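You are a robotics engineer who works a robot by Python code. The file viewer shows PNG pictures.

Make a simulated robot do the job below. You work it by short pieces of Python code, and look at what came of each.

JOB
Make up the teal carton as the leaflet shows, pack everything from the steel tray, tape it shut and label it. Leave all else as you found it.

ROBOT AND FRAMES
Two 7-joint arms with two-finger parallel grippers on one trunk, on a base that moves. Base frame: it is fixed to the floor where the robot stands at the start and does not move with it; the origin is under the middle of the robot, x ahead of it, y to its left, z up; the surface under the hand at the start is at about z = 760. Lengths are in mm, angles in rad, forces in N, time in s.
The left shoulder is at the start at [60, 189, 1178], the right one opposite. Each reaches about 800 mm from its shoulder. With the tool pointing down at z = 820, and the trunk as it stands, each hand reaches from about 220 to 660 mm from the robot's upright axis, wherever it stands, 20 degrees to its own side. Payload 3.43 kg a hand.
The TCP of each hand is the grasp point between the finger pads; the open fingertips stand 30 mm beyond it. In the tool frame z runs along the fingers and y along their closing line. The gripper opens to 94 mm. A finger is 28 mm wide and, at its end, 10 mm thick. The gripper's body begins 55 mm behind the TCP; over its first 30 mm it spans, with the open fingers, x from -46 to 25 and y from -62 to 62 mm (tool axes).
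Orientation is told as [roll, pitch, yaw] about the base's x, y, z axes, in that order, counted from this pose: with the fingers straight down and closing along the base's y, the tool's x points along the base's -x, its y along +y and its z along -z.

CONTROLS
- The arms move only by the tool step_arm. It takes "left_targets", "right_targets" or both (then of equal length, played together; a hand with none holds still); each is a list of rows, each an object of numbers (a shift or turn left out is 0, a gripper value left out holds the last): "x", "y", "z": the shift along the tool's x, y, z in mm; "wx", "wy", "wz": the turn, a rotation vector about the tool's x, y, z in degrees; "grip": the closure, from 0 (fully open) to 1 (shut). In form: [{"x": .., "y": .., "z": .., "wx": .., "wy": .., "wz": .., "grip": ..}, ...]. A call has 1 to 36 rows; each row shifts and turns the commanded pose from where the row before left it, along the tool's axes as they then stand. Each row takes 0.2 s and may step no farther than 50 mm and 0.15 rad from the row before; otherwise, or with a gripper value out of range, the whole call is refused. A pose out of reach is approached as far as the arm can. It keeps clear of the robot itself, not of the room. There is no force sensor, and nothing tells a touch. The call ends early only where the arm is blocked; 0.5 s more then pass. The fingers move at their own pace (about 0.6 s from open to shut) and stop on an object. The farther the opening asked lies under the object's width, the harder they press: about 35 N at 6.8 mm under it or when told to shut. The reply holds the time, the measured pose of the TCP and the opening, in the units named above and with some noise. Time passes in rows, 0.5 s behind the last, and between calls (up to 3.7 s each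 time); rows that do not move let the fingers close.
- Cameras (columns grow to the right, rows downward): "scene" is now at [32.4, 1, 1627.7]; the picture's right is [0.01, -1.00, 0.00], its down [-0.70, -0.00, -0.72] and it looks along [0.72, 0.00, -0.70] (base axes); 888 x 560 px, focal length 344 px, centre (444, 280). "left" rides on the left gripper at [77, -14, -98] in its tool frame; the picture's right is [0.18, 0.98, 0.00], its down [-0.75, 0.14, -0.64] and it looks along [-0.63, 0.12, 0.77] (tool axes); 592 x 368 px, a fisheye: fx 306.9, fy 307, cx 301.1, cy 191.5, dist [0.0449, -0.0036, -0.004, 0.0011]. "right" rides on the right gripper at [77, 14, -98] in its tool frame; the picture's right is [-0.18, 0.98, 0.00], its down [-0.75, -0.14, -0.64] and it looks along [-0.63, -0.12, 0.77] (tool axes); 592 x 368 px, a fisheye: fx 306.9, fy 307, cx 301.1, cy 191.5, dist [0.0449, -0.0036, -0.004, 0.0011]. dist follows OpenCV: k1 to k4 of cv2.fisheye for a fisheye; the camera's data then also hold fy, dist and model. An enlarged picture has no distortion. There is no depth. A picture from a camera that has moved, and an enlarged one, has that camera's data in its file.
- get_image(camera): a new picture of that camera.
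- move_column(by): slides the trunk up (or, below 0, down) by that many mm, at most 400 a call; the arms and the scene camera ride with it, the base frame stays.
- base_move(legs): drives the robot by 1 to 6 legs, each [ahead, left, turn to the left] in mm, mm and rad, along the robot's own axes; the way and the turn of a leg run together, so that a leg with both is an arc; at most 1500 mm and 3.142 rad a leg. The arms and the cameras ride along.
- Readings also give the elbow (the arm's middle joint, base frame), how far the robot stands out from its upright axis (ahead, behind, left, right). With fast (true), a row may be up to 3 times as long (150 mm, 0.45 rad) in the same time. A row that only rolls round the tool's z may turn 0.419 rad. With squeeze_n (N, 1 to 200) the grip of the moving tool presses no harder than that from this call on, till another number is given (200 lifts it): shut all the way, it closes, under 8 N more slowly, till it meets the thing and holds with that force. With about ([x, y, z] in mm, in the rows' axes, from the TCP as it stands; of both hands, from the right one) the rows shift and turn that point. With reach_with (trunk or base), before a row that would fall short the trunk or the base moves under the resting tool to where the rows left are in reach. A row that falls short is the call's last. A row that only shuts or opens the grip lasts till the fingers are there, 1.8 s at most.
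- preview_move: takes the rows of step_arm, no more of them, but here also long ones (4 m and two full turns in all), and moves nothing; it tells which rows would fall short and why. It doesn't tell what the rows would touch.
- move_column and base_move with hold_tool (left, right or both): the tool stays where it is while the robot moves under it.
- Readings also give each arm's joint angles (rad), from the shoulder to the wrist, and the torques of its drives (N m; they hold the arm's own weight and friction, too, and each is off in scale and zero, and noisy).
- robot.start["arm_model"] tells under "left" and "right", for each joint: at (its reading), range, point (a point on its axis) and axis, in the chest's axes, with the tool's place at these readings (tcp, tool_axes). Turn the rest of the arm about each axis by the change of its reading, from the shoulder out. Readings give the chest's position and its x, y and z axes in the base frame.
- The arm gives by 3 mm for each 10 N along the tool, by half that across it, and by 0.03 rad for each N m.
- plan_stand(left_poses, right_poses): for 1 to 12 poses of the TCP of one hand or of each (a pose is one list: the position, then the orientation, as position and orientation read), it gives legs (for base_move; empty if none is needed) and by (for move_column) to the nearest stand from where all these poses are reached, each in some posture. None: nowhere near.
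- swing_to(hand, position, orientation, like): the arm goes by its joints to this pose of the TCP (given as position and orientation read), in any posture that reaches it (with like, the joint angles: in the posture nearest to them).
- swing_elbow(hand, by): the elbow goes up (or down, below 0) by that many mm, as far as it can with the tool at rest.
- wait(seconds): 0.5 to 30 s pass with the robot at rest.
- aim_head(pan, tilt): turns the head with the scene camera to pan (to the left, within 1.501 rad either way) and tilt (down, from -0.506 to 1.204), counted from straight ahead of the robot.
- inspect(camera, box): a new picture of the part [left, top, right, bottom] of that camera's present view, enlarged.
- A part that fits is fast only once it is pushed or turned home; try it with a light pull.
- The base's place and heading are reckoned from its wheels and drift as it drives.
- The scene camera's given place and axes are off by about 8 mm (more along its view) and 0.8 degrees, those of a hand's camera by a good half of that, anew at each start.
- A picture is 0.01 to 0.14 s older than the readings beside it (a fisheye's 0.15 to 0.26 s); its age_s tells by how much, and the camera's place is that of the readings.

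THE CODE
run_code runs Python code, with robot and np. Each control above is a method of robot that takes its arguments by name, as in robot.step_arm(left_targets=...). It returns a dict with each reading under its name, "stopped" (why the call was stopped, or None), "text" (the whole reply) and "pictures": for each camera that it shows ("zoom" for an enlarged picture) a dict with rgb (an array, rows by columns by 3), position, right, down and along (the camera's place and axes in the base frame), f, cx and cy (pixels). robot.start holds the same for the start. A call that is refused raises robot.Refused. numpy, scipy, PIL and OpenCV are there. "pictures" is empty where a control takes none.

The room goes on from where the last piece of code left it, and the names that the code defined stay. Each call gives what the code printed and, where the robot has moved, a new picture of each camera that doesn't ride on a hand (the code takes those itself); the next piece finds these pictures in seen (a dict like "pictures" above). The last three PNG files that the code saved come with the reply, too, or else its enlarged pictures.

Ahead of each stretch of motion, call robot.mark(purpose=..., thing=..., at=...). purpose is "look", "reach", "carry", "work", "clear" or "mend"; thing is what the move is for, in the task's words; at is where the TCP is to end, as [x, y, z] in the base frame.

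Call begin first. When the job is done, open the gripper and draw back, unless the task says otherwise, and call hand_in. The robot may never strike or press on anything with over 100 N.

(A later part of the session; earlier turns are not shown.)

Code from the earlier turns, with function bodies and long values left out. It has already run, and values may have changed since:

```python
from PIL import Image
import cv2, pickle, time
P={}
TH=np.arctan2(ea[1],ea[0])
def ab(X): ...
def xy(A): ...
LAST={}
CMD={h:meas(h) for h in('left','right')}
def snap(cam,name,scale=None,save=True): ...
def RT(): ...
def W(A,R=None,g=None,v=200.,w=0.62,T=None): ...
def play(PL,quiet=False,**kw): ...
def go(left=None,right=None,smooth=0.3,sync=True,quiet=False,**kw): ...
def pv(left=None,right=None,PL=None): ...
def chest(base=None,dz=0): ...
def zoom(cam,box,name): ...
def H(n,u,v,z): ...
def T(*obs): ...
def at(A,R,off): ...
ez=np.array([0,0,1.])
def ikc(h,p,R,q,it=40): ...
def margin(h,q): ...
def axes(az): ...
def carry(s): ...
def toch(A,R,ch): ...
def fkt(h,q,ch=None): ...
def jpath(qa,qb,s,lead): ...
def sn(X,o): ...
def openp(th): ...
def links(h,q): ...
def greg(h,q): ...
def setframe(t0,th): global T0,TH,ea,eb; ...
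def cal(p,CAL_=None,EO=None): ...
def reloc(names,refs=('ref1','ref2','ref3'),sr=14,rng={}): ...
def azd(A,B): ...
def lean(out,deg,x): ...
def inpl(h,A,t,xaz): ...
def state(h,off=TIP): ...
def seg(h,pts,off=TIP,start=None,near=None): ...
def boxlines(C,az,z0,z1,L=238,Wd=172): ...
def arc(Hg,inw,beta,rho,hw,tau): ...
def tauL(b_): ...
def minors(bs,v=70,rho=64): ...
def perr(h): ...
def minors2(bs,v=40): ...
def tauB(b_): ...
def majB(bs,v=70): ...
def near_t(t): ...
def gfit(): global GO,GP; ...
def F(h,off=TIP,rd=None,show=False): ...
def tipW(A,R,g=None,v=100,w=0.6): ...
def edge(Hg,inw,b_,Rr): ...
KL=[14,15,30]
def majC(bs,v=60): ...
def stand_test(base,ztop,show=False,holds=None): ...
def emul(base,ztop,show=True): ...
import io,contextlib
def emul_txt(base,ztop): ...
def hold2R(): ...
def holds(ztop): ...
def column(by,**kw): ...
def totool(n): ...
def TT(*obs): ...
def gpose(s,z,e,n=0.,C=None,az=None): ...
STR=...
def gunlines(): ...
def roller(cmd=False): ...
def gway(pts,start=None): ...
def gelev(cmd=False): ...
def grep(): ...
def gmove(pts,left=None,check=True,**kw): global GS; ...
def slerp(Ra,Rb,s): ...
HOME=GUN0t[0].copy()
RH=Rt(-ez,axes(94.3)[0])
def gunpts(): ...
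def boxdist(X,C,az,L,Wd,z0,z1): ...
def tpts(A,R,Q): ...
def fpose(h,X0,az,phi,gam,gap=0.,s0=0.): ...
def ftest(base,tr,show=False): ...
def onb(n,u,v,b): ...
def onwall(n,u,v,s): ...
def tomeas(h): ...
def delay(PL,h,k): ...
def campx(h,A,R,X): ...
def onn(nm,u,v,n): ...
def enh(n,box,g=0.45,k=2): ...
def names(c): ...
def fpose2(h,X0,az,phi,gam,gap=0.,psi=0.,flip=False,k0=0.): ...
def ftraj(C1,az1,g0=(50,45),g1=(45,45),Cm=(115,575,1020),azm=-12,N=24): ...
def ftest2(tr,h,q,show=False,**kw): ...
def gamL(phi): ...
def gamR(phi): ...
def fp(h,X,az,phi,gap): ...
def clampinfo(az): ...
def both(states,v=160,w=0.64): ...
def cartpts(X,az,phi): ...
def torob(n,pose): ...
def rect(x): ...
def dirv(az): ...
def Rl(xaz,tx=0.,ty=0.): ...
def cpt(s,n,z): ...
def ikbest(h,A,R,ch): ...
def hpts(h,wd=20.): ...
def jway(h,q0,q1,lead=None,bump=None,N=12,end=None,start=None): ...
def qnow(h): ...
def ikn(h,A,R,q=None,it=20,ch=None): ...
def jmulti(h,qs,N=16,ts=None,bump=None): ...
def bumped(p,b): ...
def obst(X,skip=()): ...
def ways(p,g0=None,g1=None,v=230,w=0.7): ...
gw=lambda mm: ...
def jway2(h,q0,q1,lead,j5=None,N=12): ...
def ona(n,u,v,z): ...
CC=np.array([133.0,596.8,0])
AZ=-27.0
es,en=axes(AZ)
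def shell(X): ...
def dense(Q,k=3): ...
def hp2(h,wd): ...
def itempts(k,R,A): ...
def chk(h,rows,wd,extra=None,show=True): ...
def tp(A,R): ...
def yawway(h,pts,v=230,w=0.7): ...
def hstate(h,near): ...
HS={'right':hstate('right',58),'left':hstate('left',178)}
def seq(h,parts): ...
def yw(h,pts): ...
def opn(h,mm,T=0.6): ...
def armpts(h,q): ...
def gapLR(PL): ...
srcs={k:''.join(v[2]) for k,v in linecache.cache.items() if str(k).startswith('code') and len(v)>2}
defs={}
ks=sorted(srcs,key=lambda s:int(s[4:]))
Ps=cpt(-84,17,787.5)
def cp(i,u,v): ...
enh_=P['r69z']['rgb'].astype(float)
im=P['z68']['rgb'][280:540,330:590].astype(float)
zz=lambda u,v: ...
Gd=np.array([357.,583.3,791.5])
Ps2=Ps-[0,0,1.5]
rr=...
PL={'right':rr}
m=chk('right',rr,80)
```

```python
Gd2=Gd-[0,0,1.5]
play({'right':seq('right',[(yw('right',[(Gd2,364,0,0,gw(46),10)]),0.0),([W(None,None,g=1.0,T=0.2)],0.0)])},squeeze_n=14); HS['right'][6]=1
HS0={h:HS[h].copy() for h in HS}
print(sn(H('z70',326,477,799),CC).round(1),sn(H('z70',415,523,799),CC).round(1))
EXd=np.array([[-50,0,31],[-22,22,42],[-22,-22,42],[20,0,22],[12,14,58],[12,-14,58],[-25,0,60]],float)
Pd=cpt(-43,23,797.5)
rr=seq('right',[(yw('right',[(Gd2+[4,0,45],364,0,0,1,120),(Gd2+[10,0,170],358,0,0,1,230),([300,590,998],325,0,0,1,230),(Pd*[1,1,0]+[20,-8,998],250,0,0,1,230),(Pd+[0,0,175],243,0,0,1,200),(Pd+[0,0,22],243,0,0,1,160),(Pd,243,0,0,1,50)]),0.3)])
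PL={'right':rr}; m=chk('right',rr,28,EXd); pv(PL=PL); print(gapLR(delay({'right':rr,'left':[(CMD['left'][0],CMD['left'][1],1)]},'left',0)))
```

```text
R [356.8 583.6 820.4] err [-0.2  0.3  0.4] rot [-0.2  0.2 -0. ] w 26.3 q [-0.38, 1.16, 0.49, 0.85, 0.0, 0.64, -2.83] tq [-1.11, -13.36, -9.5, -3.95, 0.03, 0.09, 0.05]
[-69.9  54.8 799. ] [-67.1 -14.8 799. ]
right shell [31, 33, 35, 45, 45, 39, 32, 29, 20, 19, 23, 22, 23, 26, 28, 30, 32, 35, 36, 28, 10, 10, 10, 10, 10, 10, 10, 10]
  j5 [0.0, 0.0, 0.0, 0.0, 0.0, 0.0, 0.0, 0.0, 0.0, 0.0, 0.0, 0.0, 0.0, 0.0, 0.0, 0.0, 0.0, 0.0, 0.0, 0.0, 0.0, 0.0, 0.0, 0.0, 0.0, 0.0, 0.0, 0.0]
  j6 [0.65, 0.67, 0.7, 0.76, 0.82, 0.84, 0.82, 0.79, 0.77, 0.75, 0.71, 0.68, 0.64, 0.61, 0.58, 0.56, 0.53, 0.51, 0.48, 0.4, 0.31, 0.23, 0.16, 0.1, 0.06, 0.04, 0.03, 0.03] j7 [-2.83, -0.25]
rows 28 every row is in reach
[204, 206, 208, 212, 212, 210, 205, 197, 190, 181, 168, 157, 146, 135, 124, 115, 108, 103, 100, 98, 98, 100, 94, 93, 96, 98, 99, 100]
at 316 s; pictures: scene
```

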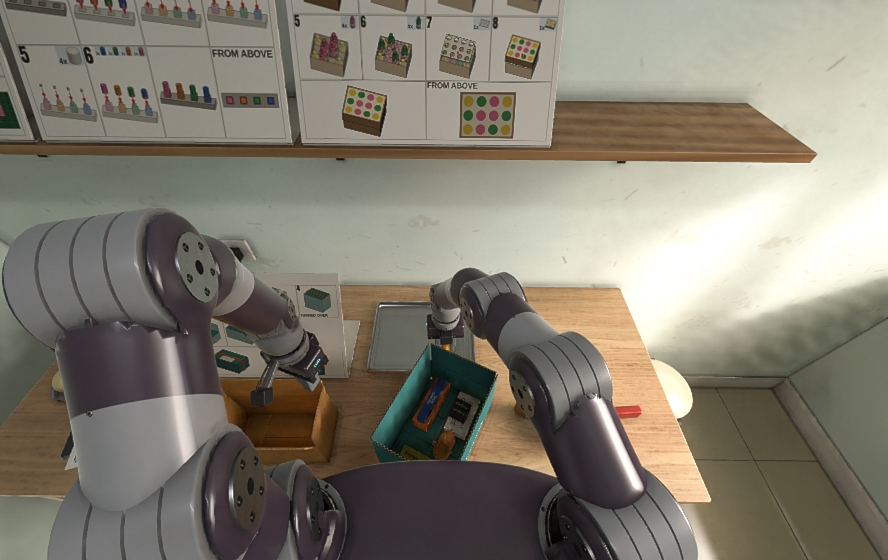

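```python
HS['right']=HS0['right'].copy()
Pd=cpt(-41,23,797.5)
rr=seq('right',[(yw('right',[(Gd2+[4,0,45],364,0,0,1,120),(Gd2+[10,0,170],358,0,0,1,230),([300,590,998],325,0,0,1,230),(Pd*[1,1,0]+[20,-8,998],250,0,0,1,230),(Pd+[0,0,175],243,0,0,1,200),(Pd+[0,0,60],243,0,0,1,160)]),0.3)])
robot.mark(purpose='carry',thing='toy duck into the teal carton',at=[float(v) for v in xy(tp(Pd,Rl(243)))])
play({'right':rr}); snap('right','r71',save=False); snap('right','r71'); zoom('scene',[350,280,530,470],'z71')
```

```text
R [106.2 636.7 886.9] err [-0.7  0.8 -0.6] rot [ 0.  -0.2 -0.1] w 26.3 q [-0.85, 0.43, 0.92, 1.61, 0.0, 0.18, -0.24] tq [-0.78, -9.14, -7.59, -1.97, 0.01, -0.05, 0.02]
at 321 s; pictures: scene, r71.png, z71.png
```

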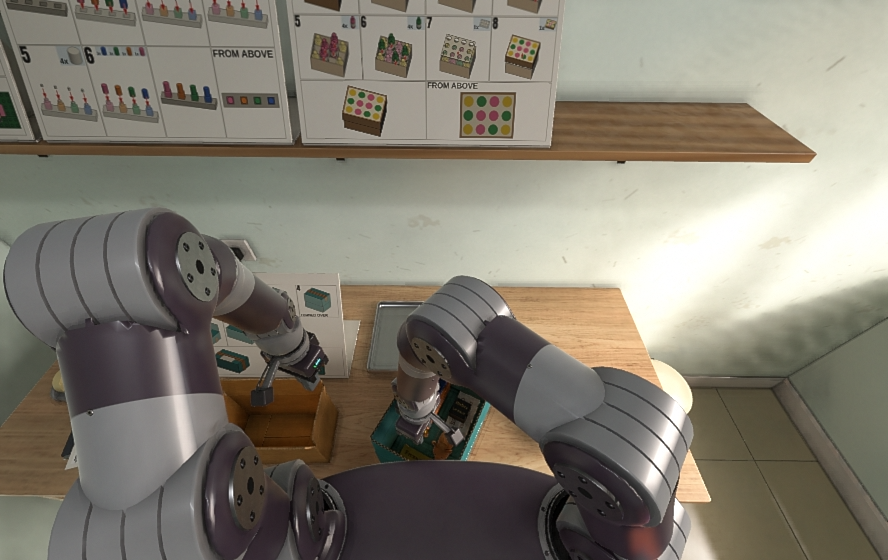

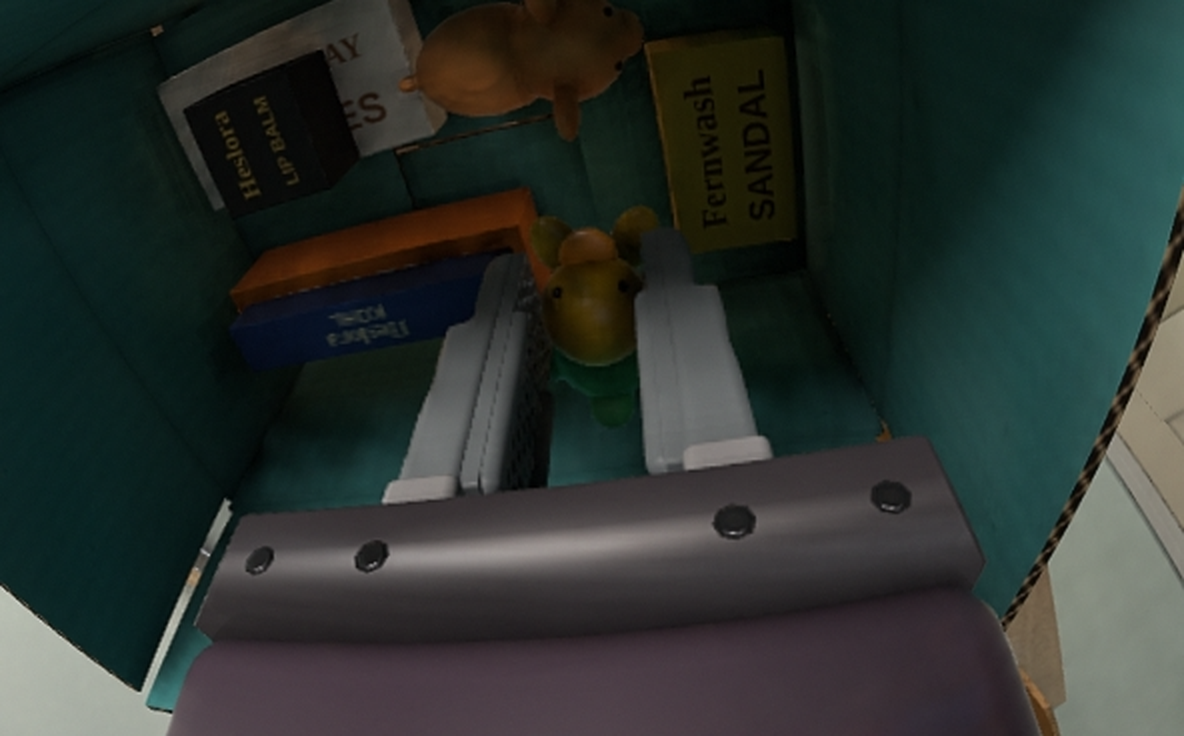

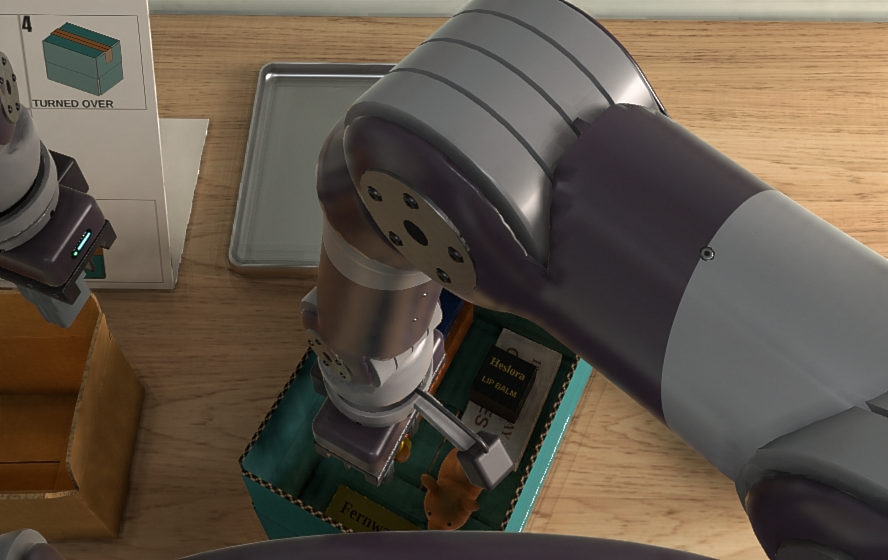

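```python
e=[sn(H('r71',u/2,v/2,z),CC).round(1) for u,v,z in[(648,42,799),(676,228,799),(528,188,805),(568,138,819)]]; print(e)
sm=0.5*(0.5*(e[0][0]+e[1][0])+e[2][0]); print(sm)
if -46<sm<-37:
    Pd=cpt(sm,23,797.5)
    Fa=F('right'); go(right=yw('right',[(Pd+[0,0,20],243,0,0,1,120),(Pd,243,0,0,1,50)])); print(F('right')-Fa)
    snap('right','r72',save=False); snap('right','r72')
```

```text
[array([-68.3, -23.2, 799. ]), array([-67.8,  40.8, 799. ]), array([-22.7,  14.7, 805. ]), array([-40.7,  -3.3, 819. ])]
-45.375
R [103.  638.9 828. ] err [0.  1.  0.5] rot [ 0.1 -0.  -0. ] w 26.3 q [-0.87, 0.62, 0.96, 1.47, 0.0, 0.09, -0.23] tq [-0.46, -9.63, -7.02, -1.61, 0.06, -0.01, -0.08]
[-0.2  0.3 -0.3]
at 323 s; pictures: scene, r72.png
```

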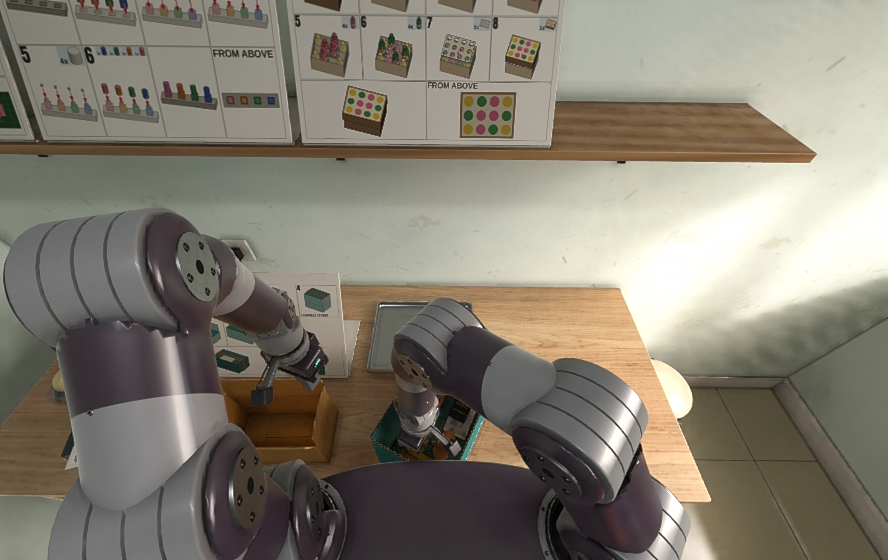

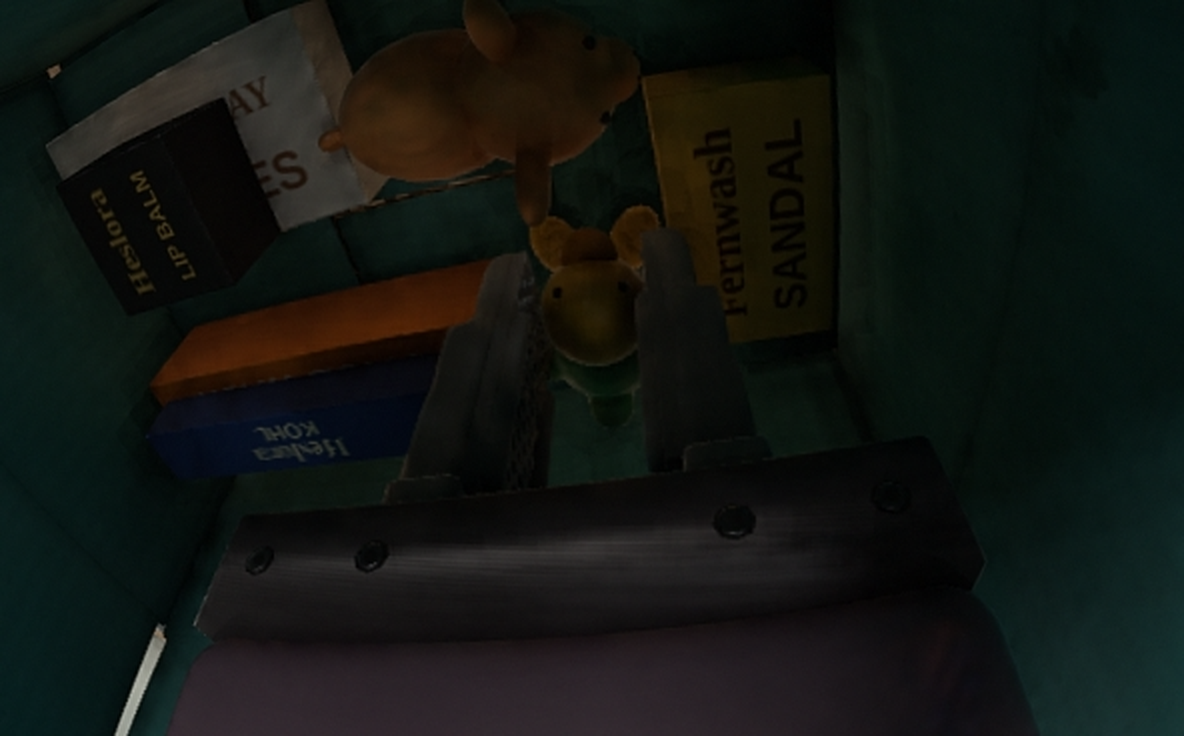

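```python
for n in ['arc','seg','minors','minors2','tauL','tauB','majB','edge','majC','hold2R','boxlines']:
    for k,s in defs[n]: print('#',n,k)
import re
for k in ks:
    s=srcs[k]
    m=re.findall(r"robot.mark\(purpose='(\w+)',thing='([^']+)'",s)
    if m: print(k,m)
```

```text
# arc code69
# seg code66
# minors code69
# minors2 code74
# tauL code69
# tauB code79
# majB code79
# edge code85
# majC code88
# hold2R code93
# boxlines code68
code6 [('look', 'label')]
code10 [('look', 'teal carton')]
code12 [('reach', 'teal carton')]
code17 [('reach', 'teal carton')]
code23 [('reach', 'teal carton')]
code24 [('work', 'teal carton')]
code27 [('reach', 'teal carton')]
code29 [('work', 'teal carton')]
code31 [('mend', 'teal carton')]
code33 [('work', 'teal carton')]
code34 [('reach', 'teal carton')]
code36 [('work', 'teal carton')]
code37 [('work', 'teal carton')]
code38 [('reach', 'teal carton')]
code39 [('reach', 'teal carton')]
code41 [('look', 'room behind the robot')]
code46 [('clear', 'teal carton'), ('carry', 'teal carton')]
code50 [('reach', 'teal carton')]
code52 [('reach', 'teal carton')]
code53 [('work', 'teal carton')]
code56 [('carry', 'teal carton')]
code58 [('carry', 'teal carton')]
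code59 [('clear', 'teal carton')]
code61 [('mend', 'teal carton')]
code62 [('mend', 'teal carton')]
code63 [('work', 'teal carton')]
code64 [('clear', 'teal carton')]
code67 [('reach', 'short bottom flaps of the teal carton')]
code69 [('work', 'short bottom flaps of the teal carton')]
code71 [('mend', 'short bottom flaps of the teal carton')]
code72 [('mend', 'short bottom flaps of the teal carton')]
code74 [('work', 'short bottom flaps of the teal carton')]
code75 [('clear', 'short bottom flaps of the teal carton')]
code76 [('reach', 'long bottom flap of the teal carton')]
code79 [('work', 'bottom flaps of the teal carton')]
code82 [('mend', 'long bottom flap of the teal carton')]
code84 [('work', 'bottom flaps of the teal carton')]
code86 [('work', 'long bottom flap of the teal carton')]
code87 [('reach', 'long bottom flap of the teal carton')]
code88 [('work', 'long bottom flap of the teal carton')]
code94 [('work', 'teal carton')]
code96 [('reach', 'tape gun')]
code102 [('reach', 'tape gun')]
code104 [('reach', 'tape gun'), ('carry', 'tape gun')]
code109 [('carry', 'tape gun')]
code111 [('carry', 'tape gun')]
code115 [('reach', 'far end wall of the carton with the tape gun')]
code117 [('work', 'tape the bottom seam')]
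code121 [('work', 'tape the bottom seam'), ('reach', 'hold the carton down beside the seam')]
code122 [('work', 'tape the bottom seam')]
code123 [('work', 'tape down the near wall and cut the tape')]
code125 [('clear', 'tape gun')]
code132 [('carry', 'tape gun back toward its place, left hand clear of the carton')]
code133 [('carry', 'tape gun back toward its place, left hand clear of the carton')]
code139 [('look', 'tape end on the far wall of the carton')]
code142 [('mend', 'short tape end on the near wall')]
code144 [('mend', 'short tape end on the near wall')]
code145 [('mend', 'ease the tape gun back')]
code146 [('mend', 'short tape end on the near wall')]
code149 [('mend', 'cut the tape on the near wall')]
code153 [('clear', 'tape gun')]
code154 [('mend', 'cut the tape on the near wall')]
code157 [('clear', 'tape gun')]
code159 [('carry', 'tape gun back to its place')]
code163 [('carry', 'tape gun back to its place')]
code166 [('reach', 'long walls of the teal carton')]
code167 [('reach', 'long walls of the teal carton')]
code169 [('carry', 'turn the teal carton upright')]
code179 [('clear', 'teal carton')]
code181 [('reach', 'things in the steel tray')]
code186 [('reach', 'candles box and face wash box in the steel tray')]
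code188 [('carry', 'candles box into the teal carton')]
code191 [('carry', 'face wash box into the teal carton')]
code193 [('reach', 'kohl box and lip balm in the steel tray')]
code195 [('carry', 'lip balm into the teal carton')]
code196 [('carry', 'kohl box into the teal carton')]
code198 [('reach', 'toy pig in the steel tray')]
code200 [('carry', 'toy pig into the teal carton')]
at 323 s; pictures: none, as the robot has not moved
```

```python
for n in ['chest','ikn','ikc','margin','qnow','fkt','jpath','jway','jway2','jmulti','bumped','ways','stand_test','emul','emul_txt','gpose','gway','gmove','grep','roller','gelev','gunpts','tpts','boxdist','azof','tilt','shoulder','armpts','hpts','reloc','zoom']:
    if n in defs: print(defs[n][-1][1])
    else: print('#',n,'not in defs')
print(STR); print(LAST['trunk travel left (down, up)'],ab(LAST['chest position']),LAST['robot x, y, heading'],TH)
```

```text
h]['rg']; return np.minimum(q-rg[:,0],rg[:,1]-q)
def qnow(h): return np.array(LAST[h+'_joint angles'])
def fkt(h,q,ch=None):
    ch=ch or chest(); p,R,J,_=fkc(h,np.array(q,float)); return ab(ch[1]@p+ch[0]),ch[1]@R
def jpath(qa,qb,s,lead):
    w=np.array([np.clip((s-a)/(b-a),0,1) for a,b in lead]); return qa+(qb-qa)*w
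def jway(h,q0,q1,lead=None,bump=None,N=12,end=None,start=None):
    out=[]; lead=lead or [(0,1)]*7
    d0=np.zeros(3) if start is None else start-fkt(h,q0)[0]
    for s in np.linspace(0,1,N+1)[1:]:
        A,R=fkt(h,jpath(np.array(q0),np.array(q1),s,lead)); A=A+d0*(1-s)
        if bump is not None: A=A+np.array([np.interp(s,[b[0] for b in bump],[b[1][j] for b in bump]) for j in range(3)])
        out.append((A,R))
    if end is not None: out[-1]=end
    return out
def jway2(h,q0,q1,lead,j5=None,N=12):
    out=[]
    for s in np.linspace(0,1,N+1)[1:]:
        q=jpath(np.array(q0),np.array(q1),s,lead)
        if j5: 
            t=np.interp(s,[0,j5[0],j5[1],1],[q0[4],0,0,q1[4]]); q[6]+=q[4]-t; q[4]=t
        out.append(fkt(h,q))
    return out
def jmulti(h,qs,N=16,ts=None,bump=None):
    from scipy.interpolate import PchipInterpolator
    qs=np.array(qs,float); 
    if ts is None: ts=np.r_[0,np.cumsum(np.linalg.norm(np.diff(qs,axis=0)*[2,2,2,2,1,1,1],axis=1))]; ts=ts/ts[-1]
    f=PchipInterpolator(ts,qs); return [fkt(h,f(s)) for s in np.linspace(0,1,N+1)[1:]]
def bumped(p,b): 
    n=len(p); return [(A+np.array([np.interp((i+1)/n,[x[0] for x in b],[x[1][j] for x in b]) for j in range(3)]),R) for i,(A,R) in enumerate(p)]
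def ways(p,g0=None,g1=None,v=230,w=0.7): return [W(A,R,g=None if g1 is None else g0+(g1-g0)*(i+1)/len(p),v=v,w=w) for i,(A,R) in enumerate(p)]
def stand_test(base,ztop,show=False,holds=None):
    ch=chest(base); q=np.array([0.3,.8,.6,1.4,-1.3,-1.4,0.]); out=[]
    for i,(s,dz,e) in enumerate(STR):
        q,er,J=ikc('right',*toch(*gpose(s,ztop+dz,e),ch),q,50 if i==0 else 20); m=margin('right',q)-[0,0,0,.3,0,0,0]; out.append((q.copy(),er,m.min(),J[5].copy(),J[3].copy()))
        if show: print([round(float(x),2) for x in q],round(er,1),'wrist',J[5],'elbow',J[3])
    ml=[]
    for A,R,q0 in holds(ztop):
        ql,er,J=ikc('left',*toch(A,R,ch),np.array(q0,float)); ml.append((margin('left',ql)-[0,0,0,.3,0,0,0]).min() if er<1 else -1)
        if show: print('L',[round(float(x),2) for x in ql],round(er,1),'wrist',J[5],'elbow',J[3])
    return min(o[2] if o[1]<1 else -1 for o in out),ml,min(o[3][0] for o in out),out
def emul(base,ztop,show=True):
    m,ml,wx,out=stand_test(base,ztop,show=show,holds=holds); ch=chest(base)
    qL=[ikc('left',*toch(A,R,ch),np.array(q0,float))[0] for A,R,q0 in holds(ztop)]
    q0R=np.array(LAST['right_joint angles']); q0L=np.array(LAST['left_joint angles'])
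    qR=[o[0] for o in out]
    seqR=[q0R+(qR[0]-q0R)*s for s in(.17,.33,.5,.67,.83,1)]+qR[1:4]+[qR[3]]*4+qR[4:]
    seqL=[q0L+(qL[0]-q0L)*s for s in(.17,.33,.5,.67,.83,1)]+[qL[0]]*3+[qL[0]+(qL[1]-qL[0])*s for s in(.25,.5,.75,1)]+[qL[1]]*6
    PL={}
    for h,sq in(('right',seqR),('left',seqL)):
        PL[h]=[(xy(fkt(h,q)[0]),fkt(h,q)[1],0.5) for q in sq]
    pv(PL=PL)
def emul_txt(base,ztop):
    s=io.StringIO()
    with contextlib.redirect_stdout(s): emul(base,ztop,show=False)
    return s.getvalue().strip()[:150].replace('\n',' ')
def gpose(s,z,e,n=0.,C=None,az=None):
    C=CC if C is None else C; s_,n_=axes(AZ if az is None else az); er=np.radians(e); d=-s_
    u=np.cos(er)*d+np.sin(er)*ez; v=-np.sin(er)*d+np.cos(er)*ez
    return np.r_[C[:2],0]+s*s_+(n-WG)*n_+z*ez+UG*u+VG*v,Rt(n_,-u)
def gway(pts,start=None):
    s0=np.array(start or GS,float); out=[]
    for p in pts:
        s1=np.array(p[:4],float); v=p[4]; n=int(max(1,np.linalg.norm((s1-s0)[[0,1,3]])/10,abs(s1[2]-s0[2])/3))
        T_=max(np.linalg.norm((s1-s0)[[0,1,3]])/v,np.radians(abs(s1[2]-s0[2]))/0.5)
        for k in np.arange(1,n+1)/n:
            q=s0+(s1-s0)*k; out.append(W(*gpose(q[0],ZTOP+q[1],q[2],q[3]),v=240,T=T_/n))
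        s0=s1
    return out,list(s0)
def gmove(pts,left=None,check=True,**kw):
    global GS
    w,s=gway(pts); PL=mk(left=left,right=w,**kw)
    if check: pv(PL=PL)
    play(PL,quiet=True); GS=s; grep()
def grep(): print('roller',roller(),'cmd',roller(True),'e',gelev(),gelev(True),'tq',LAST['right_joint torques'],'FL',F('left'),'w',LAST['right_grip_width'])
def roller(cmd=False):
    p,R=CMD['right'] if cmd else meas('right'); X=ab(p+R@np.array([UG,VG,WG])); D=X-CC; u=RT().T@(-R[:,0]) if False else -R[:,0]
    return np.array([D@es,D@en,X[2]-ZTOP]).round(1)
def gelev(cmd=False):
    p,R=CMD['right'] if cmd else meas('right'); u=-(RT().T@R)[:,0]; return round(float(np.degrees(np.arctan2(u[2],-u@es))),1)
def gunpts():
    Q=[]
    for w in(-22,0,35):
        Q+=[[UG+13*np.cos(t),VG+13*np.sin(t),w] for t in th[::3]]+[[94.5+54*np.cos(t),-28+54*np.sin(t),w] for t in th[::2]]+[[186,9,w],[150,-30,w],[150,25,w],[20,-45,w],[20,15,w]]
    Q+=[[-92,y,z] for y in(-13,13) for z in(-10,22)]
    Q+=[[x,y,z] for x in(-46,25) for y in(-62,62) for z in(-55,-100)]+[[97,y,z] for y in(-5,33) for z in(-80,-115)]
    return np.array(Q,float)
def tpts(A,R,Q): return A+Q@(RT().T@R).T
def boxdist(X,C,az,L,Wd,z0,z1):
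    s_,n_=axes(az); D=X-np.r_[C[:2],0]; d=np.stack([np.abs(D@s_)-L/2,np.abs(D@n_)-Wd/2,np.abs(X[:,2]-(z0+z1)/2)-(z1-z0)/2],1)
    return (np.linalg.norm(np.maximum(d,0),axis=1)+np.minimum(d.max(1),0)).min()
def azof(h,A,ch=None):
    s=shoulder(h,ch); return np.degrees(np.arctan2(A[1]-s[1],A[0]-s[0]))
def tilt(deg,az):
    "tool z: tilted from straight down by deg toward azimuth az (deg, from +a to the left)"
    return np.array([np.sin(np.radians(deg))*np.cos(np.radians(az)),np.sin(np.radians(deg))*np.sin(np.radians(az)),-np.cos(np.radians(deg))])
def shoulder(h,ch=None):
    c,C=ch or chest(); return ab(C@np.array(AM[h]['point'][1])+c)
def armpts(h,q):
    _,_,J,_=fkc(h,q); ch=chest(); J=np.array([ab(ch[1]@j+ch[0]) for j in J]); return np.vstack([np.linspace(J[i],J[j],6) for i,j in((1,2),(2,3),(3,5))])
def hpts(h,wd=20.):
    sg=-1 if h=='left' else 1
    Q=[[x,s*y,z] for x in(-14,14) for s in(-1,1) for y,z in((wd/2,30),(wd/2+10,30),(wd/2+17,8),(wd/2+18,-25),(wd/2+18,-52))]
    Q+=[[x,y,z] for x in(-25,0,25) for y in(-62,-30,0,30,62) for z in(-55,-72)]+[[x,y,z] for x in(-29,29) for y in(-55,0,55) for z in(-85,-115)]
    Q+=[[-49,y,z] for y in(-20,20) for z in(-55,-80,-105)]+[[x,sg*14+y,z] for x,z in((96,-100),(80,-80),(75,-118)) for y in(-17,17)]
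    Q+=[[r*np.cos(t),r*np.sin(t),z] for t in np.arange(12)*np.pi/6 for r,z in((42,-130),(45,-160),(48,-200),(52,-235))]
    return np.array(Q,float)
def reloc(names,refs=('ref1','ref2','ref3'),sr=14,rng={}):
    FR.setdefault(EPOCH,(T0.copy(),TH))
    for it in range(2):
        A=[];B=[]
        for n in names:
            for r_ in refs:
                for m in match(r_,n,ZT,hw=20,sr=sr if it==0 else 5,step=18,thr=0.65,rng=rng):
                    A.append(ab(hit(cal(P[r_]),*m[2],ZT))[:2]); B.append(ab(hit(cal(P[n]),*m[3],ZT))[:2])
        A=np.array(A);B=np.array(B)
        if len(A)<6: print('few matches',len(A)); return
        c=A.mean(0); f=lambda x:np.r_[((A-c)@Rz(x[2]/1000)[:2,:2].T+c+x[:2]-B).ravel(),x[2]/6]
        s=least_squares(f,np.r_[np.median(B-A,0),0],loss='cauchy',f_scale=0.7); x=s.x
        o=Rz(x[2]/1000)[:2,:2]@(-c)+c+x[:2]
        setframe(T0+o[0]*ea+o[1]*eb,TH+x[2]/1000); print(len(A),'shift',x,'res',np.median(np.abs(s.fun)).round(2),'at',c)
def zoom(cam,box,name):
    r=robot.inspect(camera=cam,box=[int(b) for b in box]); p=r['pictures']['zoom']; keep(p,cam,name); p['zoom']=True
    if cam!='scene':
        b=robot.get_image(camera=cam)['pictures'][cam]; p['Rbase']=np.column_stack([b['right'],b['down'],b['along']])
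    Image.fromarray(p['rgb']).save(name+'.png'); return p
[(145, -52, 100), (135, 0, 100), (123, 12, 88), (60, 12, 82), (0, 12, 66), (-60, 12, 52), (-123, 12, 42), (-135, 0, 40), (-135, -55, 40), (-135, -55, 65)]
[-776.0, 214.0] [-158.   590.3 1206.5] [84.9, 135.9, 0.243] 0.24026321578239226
at 323 s; pictures: none, as the robot has not moved
```

```python
ZS,ZL=857.5,861.
KN=np.array([0,0,30.])
def Lshort(b_,n=45,rho=70,CCx=None):
    "left, fully open, y along es: the near finger's inner tip edge folds the near flap"
    Hn=CC-120.3*es+n*en+ZS*ez; R=lean(en,4,en); X=arc(Hn,es,b_,rho,0,0)+47*es+1.0*np.sin(np.radians(b_))*ez
    return tp(X,R),R
def Rshort(b_,n=-46,rho=56):
    Hf=CC+120.3*es+n*en+ZS*ez; R=Rl(AZ+270,4,8); X=arc(Hf,-es,b_,rho,10,-8)
    return tp(X,R),R
def Bfold(s=0):
    HB=CC-86*en+s*es+ZL*ez; o=[]
    for b_,Rr,t in[(-4,81.5,24),(14,81.5,25),(32,83,28),(41,86,31)]: R=lean(-en,t,-en); o.append((tp(edge(HB,en,b_,Rr),R),R))
    for b_,rho,t in[(52,83,33),(73,72,36),(90,64,36)]: R=lean(-en,t,-en); o.append((tp(arc(HB,en,b_,rho,14,t),R),R))
    return o
def Cfold():
    HC=CC+86*en-85*es+(ZL+1)*ez; R=lean(-es,18,-es)
    return [(at(arc(HC,-en,b_,71,0,0),R,KL),R) for b_ in(-15,20,58,90)]
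def ftest_all(base,show=False):
    ch=chest(base); res={}
    for nm,h,ps,q in(('Ls','left',[Lshort(b_) for b_ in(-8,30,60,92)],[0,.8,.5,1.5,0,.3,-1.5]),('LC','left',Cfold(),[0,.8,.5,1.5,0,.1,0]),('Rs','right',[Rshort(b_) for b_ in(-10,30,60,100)],[-.3,1,.5,1.2,0,.6,-.9]),('RB','right',Bfold(),[-.3,.8,.8,1.4,-.8,-.3,0]),('gun','right',[(HOME+[0,0,85],RH),(HOME,RH)],[0.4,1.2,.3,1,0,.5,1.2])):
        ms=[]; q=np.array(q,float)
        for i,(A,R) in enumerate(ps):
            q,er,J=ikc(h,*toch(A,R,ch),q,40 if i==0 else 18); ms.append((margin(h,q)-[0,0,0,.3,0,0,0]).min() if er<1 else -1)
            if show: print(nm,q.round(2).tolist(),round(er,1))
        res[nm]=round(float(min(ms)),2)
    return res
print(sn(Rl(AZ+270,4,8)[:,2]@RT()*[1,1,1],np.zeros(3)))
for hd,xc,yc in[(-2.5,435,70),(0,400,40),(5,430,30),(10,430,0),(10,460,0),(19,450,-40),(19,480,-60),(19,530,-85)]:
    f,l_=axes(hd); B=CC-xc*f-yc*l_
    for zc in(1207,1280):
        print(hd,xc,yc,zc,B[:2].round(0),ftest_all((B[0],B[1],zc,np.radians(hd))))
```

```text
[-0.1  0.1 -1. ]
-2.5 435 70 1207 [-305.  546.] {'Ls': 0.4, 'LC': -1.0, 'Rs': 0.06, 'RB': 0.26, 'gun': 0.44}
-2.5 435 70 1280 [-305.  546.] {'Ls': 0.61, 'LC': -1.0, 'Rs': 0.13, 'RB': 0.5, 'gun': 0.5}
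0 400 40 1207 [-267.  557.] {'Ls': 0.33, 'LC': -1.0, 'Rs': 0.22, 'RB': 0.21, 'gun': 0.55}
0 400 40 1280 [-267.  557.] {'Ls': 0.62, 'LC': -1.0, 'Rs': 0.31, 'RB': 0.45, 'gun': 0.63}
5 430 30 1207 [-293.  529.] {'Ls': 0.43, 'LC': 0.05, 'Rs': 0.19, 'RB': 0.24, 'gun': 0.55}
5 430 30 1280 [-293.  529.] {'Ls': 0.6, 'LC': -1.0, 'Rs': 0.27, 'RB': 0.48, 'gun': 0.63}
10 430 0 1207 [-290.  522.] {'Ls': 0.47, 'LC': 0.11, 'Rs': 0.24, 'RB': 0.22, 'gun': 0.6}
10 430 0 1280 [-290.  522.] {'Ls': 0.56, 'LC': -1.0, 'Rs': 0.32, 'RB': 0.46, 'gun': 0.68}
10 460 0 1207 [-320.  517.] {'Ls': 0.39, 'LC': 0.25, 'Rs': 0.14, 'RB': 0.26, 'gun': 0.53}
10 460 0 1280 [-320.  517.] {'Ls': 0.47, 'LC': 0.06, 'Rs': 0.22, 'RB': 0.5, 'gun': 0.6}
19 450 -40 1207 [-306.  488.] {'Ls': 0.35, 'LC': 0.32, 'Rs': 0.26, 'RB': 0.22, 'gun': 0.65}
19 450 -40 1280 [-306.  488.] {'Ls': 0.42, 'LC': 0.14, 'Rs': 0.35, 'RB': 0.46, 'gun': 0.73}
19 480 -60 1207 [-340.  497.] {'Ls': 0.23, 'LC': 0.53, 'Rs': 0.16, 'RB': 0.25, 'gun': 0.55}
19 480 -60 1280 [-340.  497.] {'Ls': 0.29, 'LC': 0.33, 'Rs': 0.24, 'RB': 0.5, 'gun': 0.62}
19 530 -85 1207 [-396.  505.] {'Ls': -1.0, 'LC': 0.56, 'Rs': -1.0, 'RB': 0.29, 'gun': 0.38}
19 530 -85 1280 [-396.  505.] {'Ls': -1.0, 'LC': 0.62, 'Rs': -1.0, 'RB': 0.53, 'gun': 0.42}
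at 323 s; pictures: none, as the robot has not moved
```

```python
ZTOP=861.5
STR=[(146,-10,100),(130,-50,100),(127,3,96),(114,9,91),(28,9.5,80),(-60,8.5,54),(-121,9,38),(-131,-4,34),(-126,-18,31),(-126,-45,30),(-127,-48,57),(-152,-36,58)]
def holds(ztop):
    R1=lean(-es,18,-es); R2=lean(axes(AZ+132)[0],30,axes(AZ+110)[0])
    return [(at(CC*[1,1,0]-85*es+15*en+ztop*ez,R1,KL),R1,[0,1,.3,1.5,0,.3,0]),(tp(CC*[1,1,0]-84*es+70*en+ztop*ez,R2),R2,[0,1,.3,1.5,0.8,.6,-2.2])]
f,l_=axes(19); B=CC-515*f+75*l_
ftest_all((B[0],B[1],1280,np.radians(19)),show=True)
for hd in(15,19,23):
  for xc in(490,510,530):
    for yc in(-100,-70,-40):
        f,l_=axes(hd); B=CC-xc*f-yc*l_; base=(B[0],B[1],1280,np.radians(hd)); bed=np.array([-560,190,0])-B
        m,ml,wx,_=stand_test(base,ZTOP,holds=holds)
        print(hd,xc,yc,B[:2].round(0),'tape',round(m,2),np.round(ml,2).tolist(),'wx',round(wx),'bed',int(bed@f),int(bed@l_),ftest_all(base))
```

```text
Ls [-0.35, 1.02, 0.28, 1.28, 0.11, 0.59, -2.12] 0.0
Ls [-0.39, 1.2, 0.15, 1.09, 0.1, 0.73, -2.06] 0.0
Ls [-0.41, 1.39, 0.05, 0.9, 0.09, 0.82, -2.03] 0.0
Ls [-0.41, 1.59, -0.02, 0.72, 0.08, 0.88, -2.02] 0.0
LC [-0.22, 0.72, 0.8, 1.09, 0.57, 0.32, -1.11] 0.0
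LC [-0.31, 0.65, 0.86, 1.15, 0.65, 0.25, -1.1] 0.0
LC [-0.39, 0.66, 0.97, 1.09, 0.77, 0.18, -1.15] 0.0
LC [-0.42, 0.75, 1.05, 0.95, 0.85, 0.15, -1.21] 0.0
Rs [0.1, 1.36, 0.05, 0.93, 0.19, 0.87, -0.99] 0.0
Rs [0.05, 1.23, 0.12, 1.13, 0.22, 0.73, -0.98] 0.0
Rs [0.01, 1.22, 0.15, 1.2, 0.25, 0.64, -0.98] 0.0
Rs [-0.0, 1.33, 0.15, 1.14, 0.27, 0.59, -0.99] 0.0
RB [0.05, 0.63, 0.65, 1.74, -1.06, -0.35, 0.26] 0.0
RB [0.0, 0.68, 0.61, 1.7, -1.07, -0.34, 0.32] 0.0
RB [-0.02, 0.73, 0.62, 1.62, -1.02, -0.38, 0.31] 0.0
RB [-0.03, 0.75, 0.65, 1.58, -0.97, -0.43, 0.26] 0.0
RB [-0.03, 0.79, 0.68, 1.52, -0.93, -0.47, 0.22] 0.0
RB [-0.01, 0.88, 0.72, 1.43, -0.87, -0.55, 0.14] 0.0
RB [-0.01, 0.93, 0.73, 1.39, -0.86, -0.56, 0.12] 0.0
gun [0.66, 1.19, 0.34, 1.15, -0.0, 0.46, 1.18] 0.0
gun [0.66, 1.5, 0.26, 0.92, -0.0, 0.46, 1.18] 0.0
15 490 -100 [-366.  567.] tape 0.02 [0.43, 0.14] wx 139 bed -284 -313 {'Ls': 0.18, 'LC': 0.54, 'Rs': 0.13, 'RB': 0.48, 'gun': 0.4}
15 490 -70 [-358.  538.] tape 0.08 [0.33, 0.11] wx 139 bed -284 -283 {'Ls': 0.25, 'LC': 0.41, 'Rs': 0.15, 'RB': 0.5, 'gun': 0.49}
15 490 -40 [-351.  509.] tape 0.16 [0.27, 0.08] wx 139 bed -284 -253 {'Ls': 0.3, 'LC': 0.32, 'Rs': 0.16, 'RB': 0.51, 'gun': 0.55}
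15 510 -100 [-386.  561.] tape 0.06 [0.52, 0.21] wx 159 bed -264 -313 {'Ls': 0.07, 'LC': 0.66, 'Rs': 0.03, 'RB': 0.5, 'gun': 0.32}
15 510 -70 [-378.  532.] tape 0.11 [0.46, 0.17] wx 159 bed -264 -283 {'Ls': 0.15, 'LC': 0.54, 'Rs': 0.05, 'RB': 0.51, 'gun': 0.41}
15 510 -40 [-370.  503.] tape 0.18 [0.39, 0.13] wx 159 bed -264 -253 {'Ls': 0.21, 'LC': 0.45, 'Rs': 0.07, 'RB': 0.53, 'gun': 0.49}
15 530 -100 [-405.  556.] tape 0.09 [0.6, 0.28] wx 179 bed -244 -313 {'Ls': -1.0, 'LC': 0.68, 'Rs': -1.0, 'RB': 0.5, 'gun': 0.21}
15 530 -70 [-397.  527.] tape 0.15 [0.57, 0.24] wx 179 bed -244 -283 {'Ls': -1.0, 'LC': 0.65, 'Rs': -1.0, 'RB': 0.52, 'gun': 0.33}
15 530 -40 [-389.  498.] tape 0.21 [0.53, 0.2] wx 179 bed -244 -253 {'Ls': 0.1, 'LC': 0.59, 'Rs': -1.0, 'RB': 0.54, 'gun': 0.41}
19 490 -100 [-363.  532.] tape 0.08 [0.45, 0.16] wx 142 bed -297 -259 {'Ls': 0.16, 'LC': 0.53, 'Rs': 0.18, 'RB': 0.49, 'gun': 0.51}
19 490 -70 [-353.  503.] tape 0.14 [0.37, 0.12] wx 142 bed -297 -229 {'Ls': 0.22, 'LC': 0.42, 'Rs': 0.2, 'RB': 0.51, 'gun': 0.57}
19 490 -40 [-343.  475.] tape 0.19 [0.31, 0.09] wx 142 bed -297 -199 {'Ls': 0.28, 'LC': 0.35, 'Rs': 0.21, 'RB': 0.53, 'gun': 0.63}
19 510 -100 [-382.  525.] tape 0.11 [0.56, 0.23] wx 162 bed -277 -259 {'Ls': 0.03, 'LC': 0.64, 'Rs': 0.09, 'RB': 0.51, 'gun': 0.44}
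19 510 -70 [-372.  497.] tape 0.17 [0.49, 0.19] wx 162 bed -277 -229 {'Ls': 0.12, 'LC': 0.55, 'Rs': 0.12, 'RB': 0.52, 'gun': 0.52}
19 510 -40 [-362.  469.] tape 0.24 [0.42, 0.15] wx 162 bed -277 -199 {'Ls': 0.18, 'LC': 0.47, 'Rs': 0.13, 'RB': 0.54, 'gun': 0.58}
19 530 -100 [-401.  519.] tape 0.14 [0.63, 0.26] wx 182 bed -257 -259 {'Ls': -1.0, 'LC': 0.63, 'Rs': -1.0, 'RB': 0.52, 'gun': 0.37}
19 530 -70 [-391.  490.] tape 0.2 [0.59, 0.24] wx 182 bed -257 -229 {'Ls': -1.0, 'LC': 0.62, 'Rs': -1.0, 'RB': 0.54, 'gun': 0.46}
19 530 -40 [-381.  462.] tape 0.27 [0.56, 0.23] wx 182 bed -257 -199 {'Ls': 0.06, 'LC': 0.6, 'Rs': 0.03, 'RB': 0.55, 'gun': 0.52}
23 490 -100 [-357.  497.] tape 0.13 [0.48, 0.19] wx 147 bed -306 -203 {'Ls': 0.13, 'LC': 0.54, 'Rs': 0.23, 'RB': 0.5, 'gun': 0.59}
23 490 -70 [-345.  470.] tape 0.17 [0.4, 0.14] wx 147 bed -306 -173 {'Ls': 0.2, 'LC': 0.45, 'Rs': 0.25, 'RB': 0.52, 'gun': 0.66}
23 490 -40 [-334.  442.] tape 0.21 [0.35, 0.11] wx 147 bed -306 -143 {'Ls': 0.25, 'LC': 0.38, 'Rs': 0.26, 'RB': 0.54, 'gun': 0.72}
23 510 -100 [-376.  490.] tape 0.17 [0.57, 0.25] wx 167 bed -286 -203 {'Ls': -1.0, 'LC': 0.61, 'Rs': 0.15, 'RB': 0.52, 'gun': 0.54}
23 510 -70 [-364.  462.] tape 0.22 [0.53, 0.21] wx 167 bed -286 -173 {'Ls': 0.09, 'LC': 0.58, 'Rs': 0.17, 'RB': 0.54, 'gun': 0.61}
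23 510 -40 [-352.  434.] tape 0.25 [0.47, 0.18] wx 167 bed -286 -143 {'Ls': 0.16, 'LC': 0.51, 'Rs': 0.19, 'RB': 0.56, 'gun': 0.67}
23 530 -100 [-394.  482.] tape 0.2 [0.64, 0.19] wx 187 bed -266 -203 {'Ls': -1.0, 'LC': 0.58, 'Rs': 0.05, 'RB': 0.54, 'gun': 0.49}
23 530 -70 [-382.  454.] tape 0.26 [0.6, 0.18] wx 187 bed -266 -173 {'Ls': -1.0, 'LC': 0.57, 'Rs': 0.08, 'RB': 0.55, 'gun': 0.55}
23 530 -40 [-370.  427.] tape 0.3 [0.58, 0.16] wx 187 bed -266 -143 {'Ls': 0.03, 'LC': 0.56, 'Rs': 0.1, 'RB': 0.58, 'gun': 0.61}
at 323 s; pictures: none, as the robot has not moved
```

```python
def emul2(base,ztop,show=False):
    m,ml,wx,out=stand_test(base,ztop,show=show,holds=holds); ch=chest(base)
    qL=[ikc('left',*toch(A,R,ch),np.array(q0,float))[0] for A,R,q0 in holds(ztop)]
    qR=[o[0] for o in out]
    pr=jway2('right',qnow('right'),[0.3,1.2,.3,1.2,0,-0.3,0.3],[(0,1)]*7,N=3)+jway2('right',[0.3,1.2,.3,1.2,0,-0.3,0.3],qR[0],[(0,1)]*7,N=4)
    pl=jway2('left',qnow('left'),qL[0],[(0,1)]*7,N=7)
    pr+=[fkt('right',q) for q in qR[1:5]+[qR[4]]*4+qR[5:]]
    pl+=[fkt('left',q) for q in [qL[0]]*4+[qL[0]+(qL[1]-qL[0])*s for s in(.25,.5,.75,1)]+[qL[1]]*7]
    s=io.StringIO()
    with contextlib.redirect_stdout(s): pv(PL={'right':[(xy(A),R,.5) for A,R in pr],'left':[(xy(A),R,.5) for A,R in pl]})
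    return s.getvalue().strip()[:260].replace('\n',' ')
for hd,xc,yc in[(19,535,-85),(19,515,-70),(19,505,-55),(19,490,-55),(21,505,-50),(21,490,-40),(17,500,-45)]:
    f,l_=axes(hd); B=CC-xc*f-yc*l_; base=(B[0],B[1],1280,np.radians(hd)); print(hd,xc,yc,emul2(base,ZTOP))
f,l_=axes(19); B=CC-505*f+55*l_; _=stand_test((B[0],B[1],1280,np.radians(19)),ZTOP,show=True,holds=holds)
```

```text
19 535 -85 rows 22 every row is in reach
19 515 -70 rows 22 right hand would fall short: row 18, 20 (row 18: the arm would meet the robot's body; short by 10.0 mm and 0.017 rad; another posture of the arm reaches the last pose; with reach_with the robot looks for a place from which the rows are in reach)
19 505 -55 rows 22 right hand would fall short: row 17, 18, 19, 20 (row 17: the arm would meet the robot's body; short by 22.0 mm and 0.052 rad; another posture of the arm reaches the last pose; with reach_with the robot looks for a place from which the rows are in reach
19 490 -55 rows 22 right hand would fall short: row 17, 18, 19, 20, 21 (row 17: the arm would meet the robot's body; short by 43.0 mm and 0.105 rad; the last pose is in reach with the trunk moved by 50.0 mm; with reach_with the robot looks for a place from which the rows
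21 505 -50 rows 22 right hand would fall short: row 17, 18, 19, 20 (row 17: the arm would meet the robot's body; short by 23.0 mm and 0.052 rad; another posture of the arm reaches the last pose; with reach_with the robot looks for a place from which the rows are in reach
21 490 -40 rows 22 right hand would fall short: row 17, 18, 19, 20, 21 (row 17: the arm would meet the robot's body; short by 46.0 mm and 0.105 rad; the last pose is in reach with the trunk moved by -200.0 mm; with reach_with the robot looks for a place from which the ro
17 500 -45 rows 22 right hand would fall short: row 17, 18, 19, 20, 21 (row 17: the arm would meet the robot's body; short by 30.0 mm and 0.07 rad; another posture of the arm reaches the last pose; with reach_with the robot looks for a place from which the rows are in re
[0.36, 1.35, 0.35, 0.92, -1.18, -1.36, 0.65] 0.0 wrist [ 500.2 -354.5 -238.1] elbow [ 346.2 -297.1  -20.4]
[0.34, 1.46, 0.35, 0.86, -1.16, -1.37, 0.6] 0.0 wrist [ 489.1 -343.  -278. ] elbow [ 344.  -291.4  -53. ]
[0.33, 1.18, 0.48, 1.07, -1.13, -1.38, 0.48] 0.0 wrist [ 477.7 -331.1 -220.9] elbow [ 344.  -286.1   12.5]
[0.29, 1.07, 0.57, 1.18, -1.09, -1.41, 0.31] 0.0 wrist [ 456.7 -309.5 -211. ] elbow [ 340.5 -274.6   33.1]
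[0.1, 0.81, 0.84, 1.45, -0.87, -1.55, -0.15] 0.0 wrist [ 370.2 -219.9 -207.4] elbow [ 327.  -215.8   61.8]
[-0.47, 0.7, 1.18, 1.5, -0.31, -1.8, -0.7] 0.0 wrist [ 247.9  -93.3 -230.1] elbow [275.1 -79.4  40.8]
[-0.98, 0.79, 1.25, 1.34, 0.22, -1.81, -0.85] 0.0 wrist [ 173.6  -16.3 -261.7] elbow [190.3   9.4   9.3]
[-1.08, 0.88, 1.26, 1.22, 0.31, -1.78, -0.91] 0.0 wrist [ 159.7   -1.9 -284.6] elbow [171.   19.8 -13. ]
[-1.08, 0.97, 1.26, 1.12, 0.32, -1.77, -0.96] 0.0 wrist [ 158.3   -0.4 -306.5] elbow [168.1  18.9 -34.7]
[-1.09, 1.11, 1.24, 0.98, 0.33, -1.75, -0.98] 0.0 wrist [ 156.7    1.2 -336.2] elbow [164.  16. -64.]
[-0.74, 0.84, 1.32, 1.21, -0.03, -1.8, -0.58] 0.0 wrist [ 208.   -51.9 -282.1] elbow [227.8 -33.4 -10.8]
[-0.85, 0.79, 1.32, 1.27, 0.08, -1.8, -0.54] 0.0 wrist [ 192.9  -36.3 -268.7] elbow [211.  -15.2   2.5]
L [-0.38, 0.65, 1.24, 0.85, 0.85, 0.17, -1.24] 0.0 wrist [ 404.8   48.7 -190.7] elbow [277.1 100.   44.8]
L [-0.04, 1.18, 0.45, 1.08, 0.93, 0.68, -2.85] 0.0 wrist [ 505.2  171.2 -214.9] elbow [361.1 176.7  16.5]
at 323 s; pictures: scene
```

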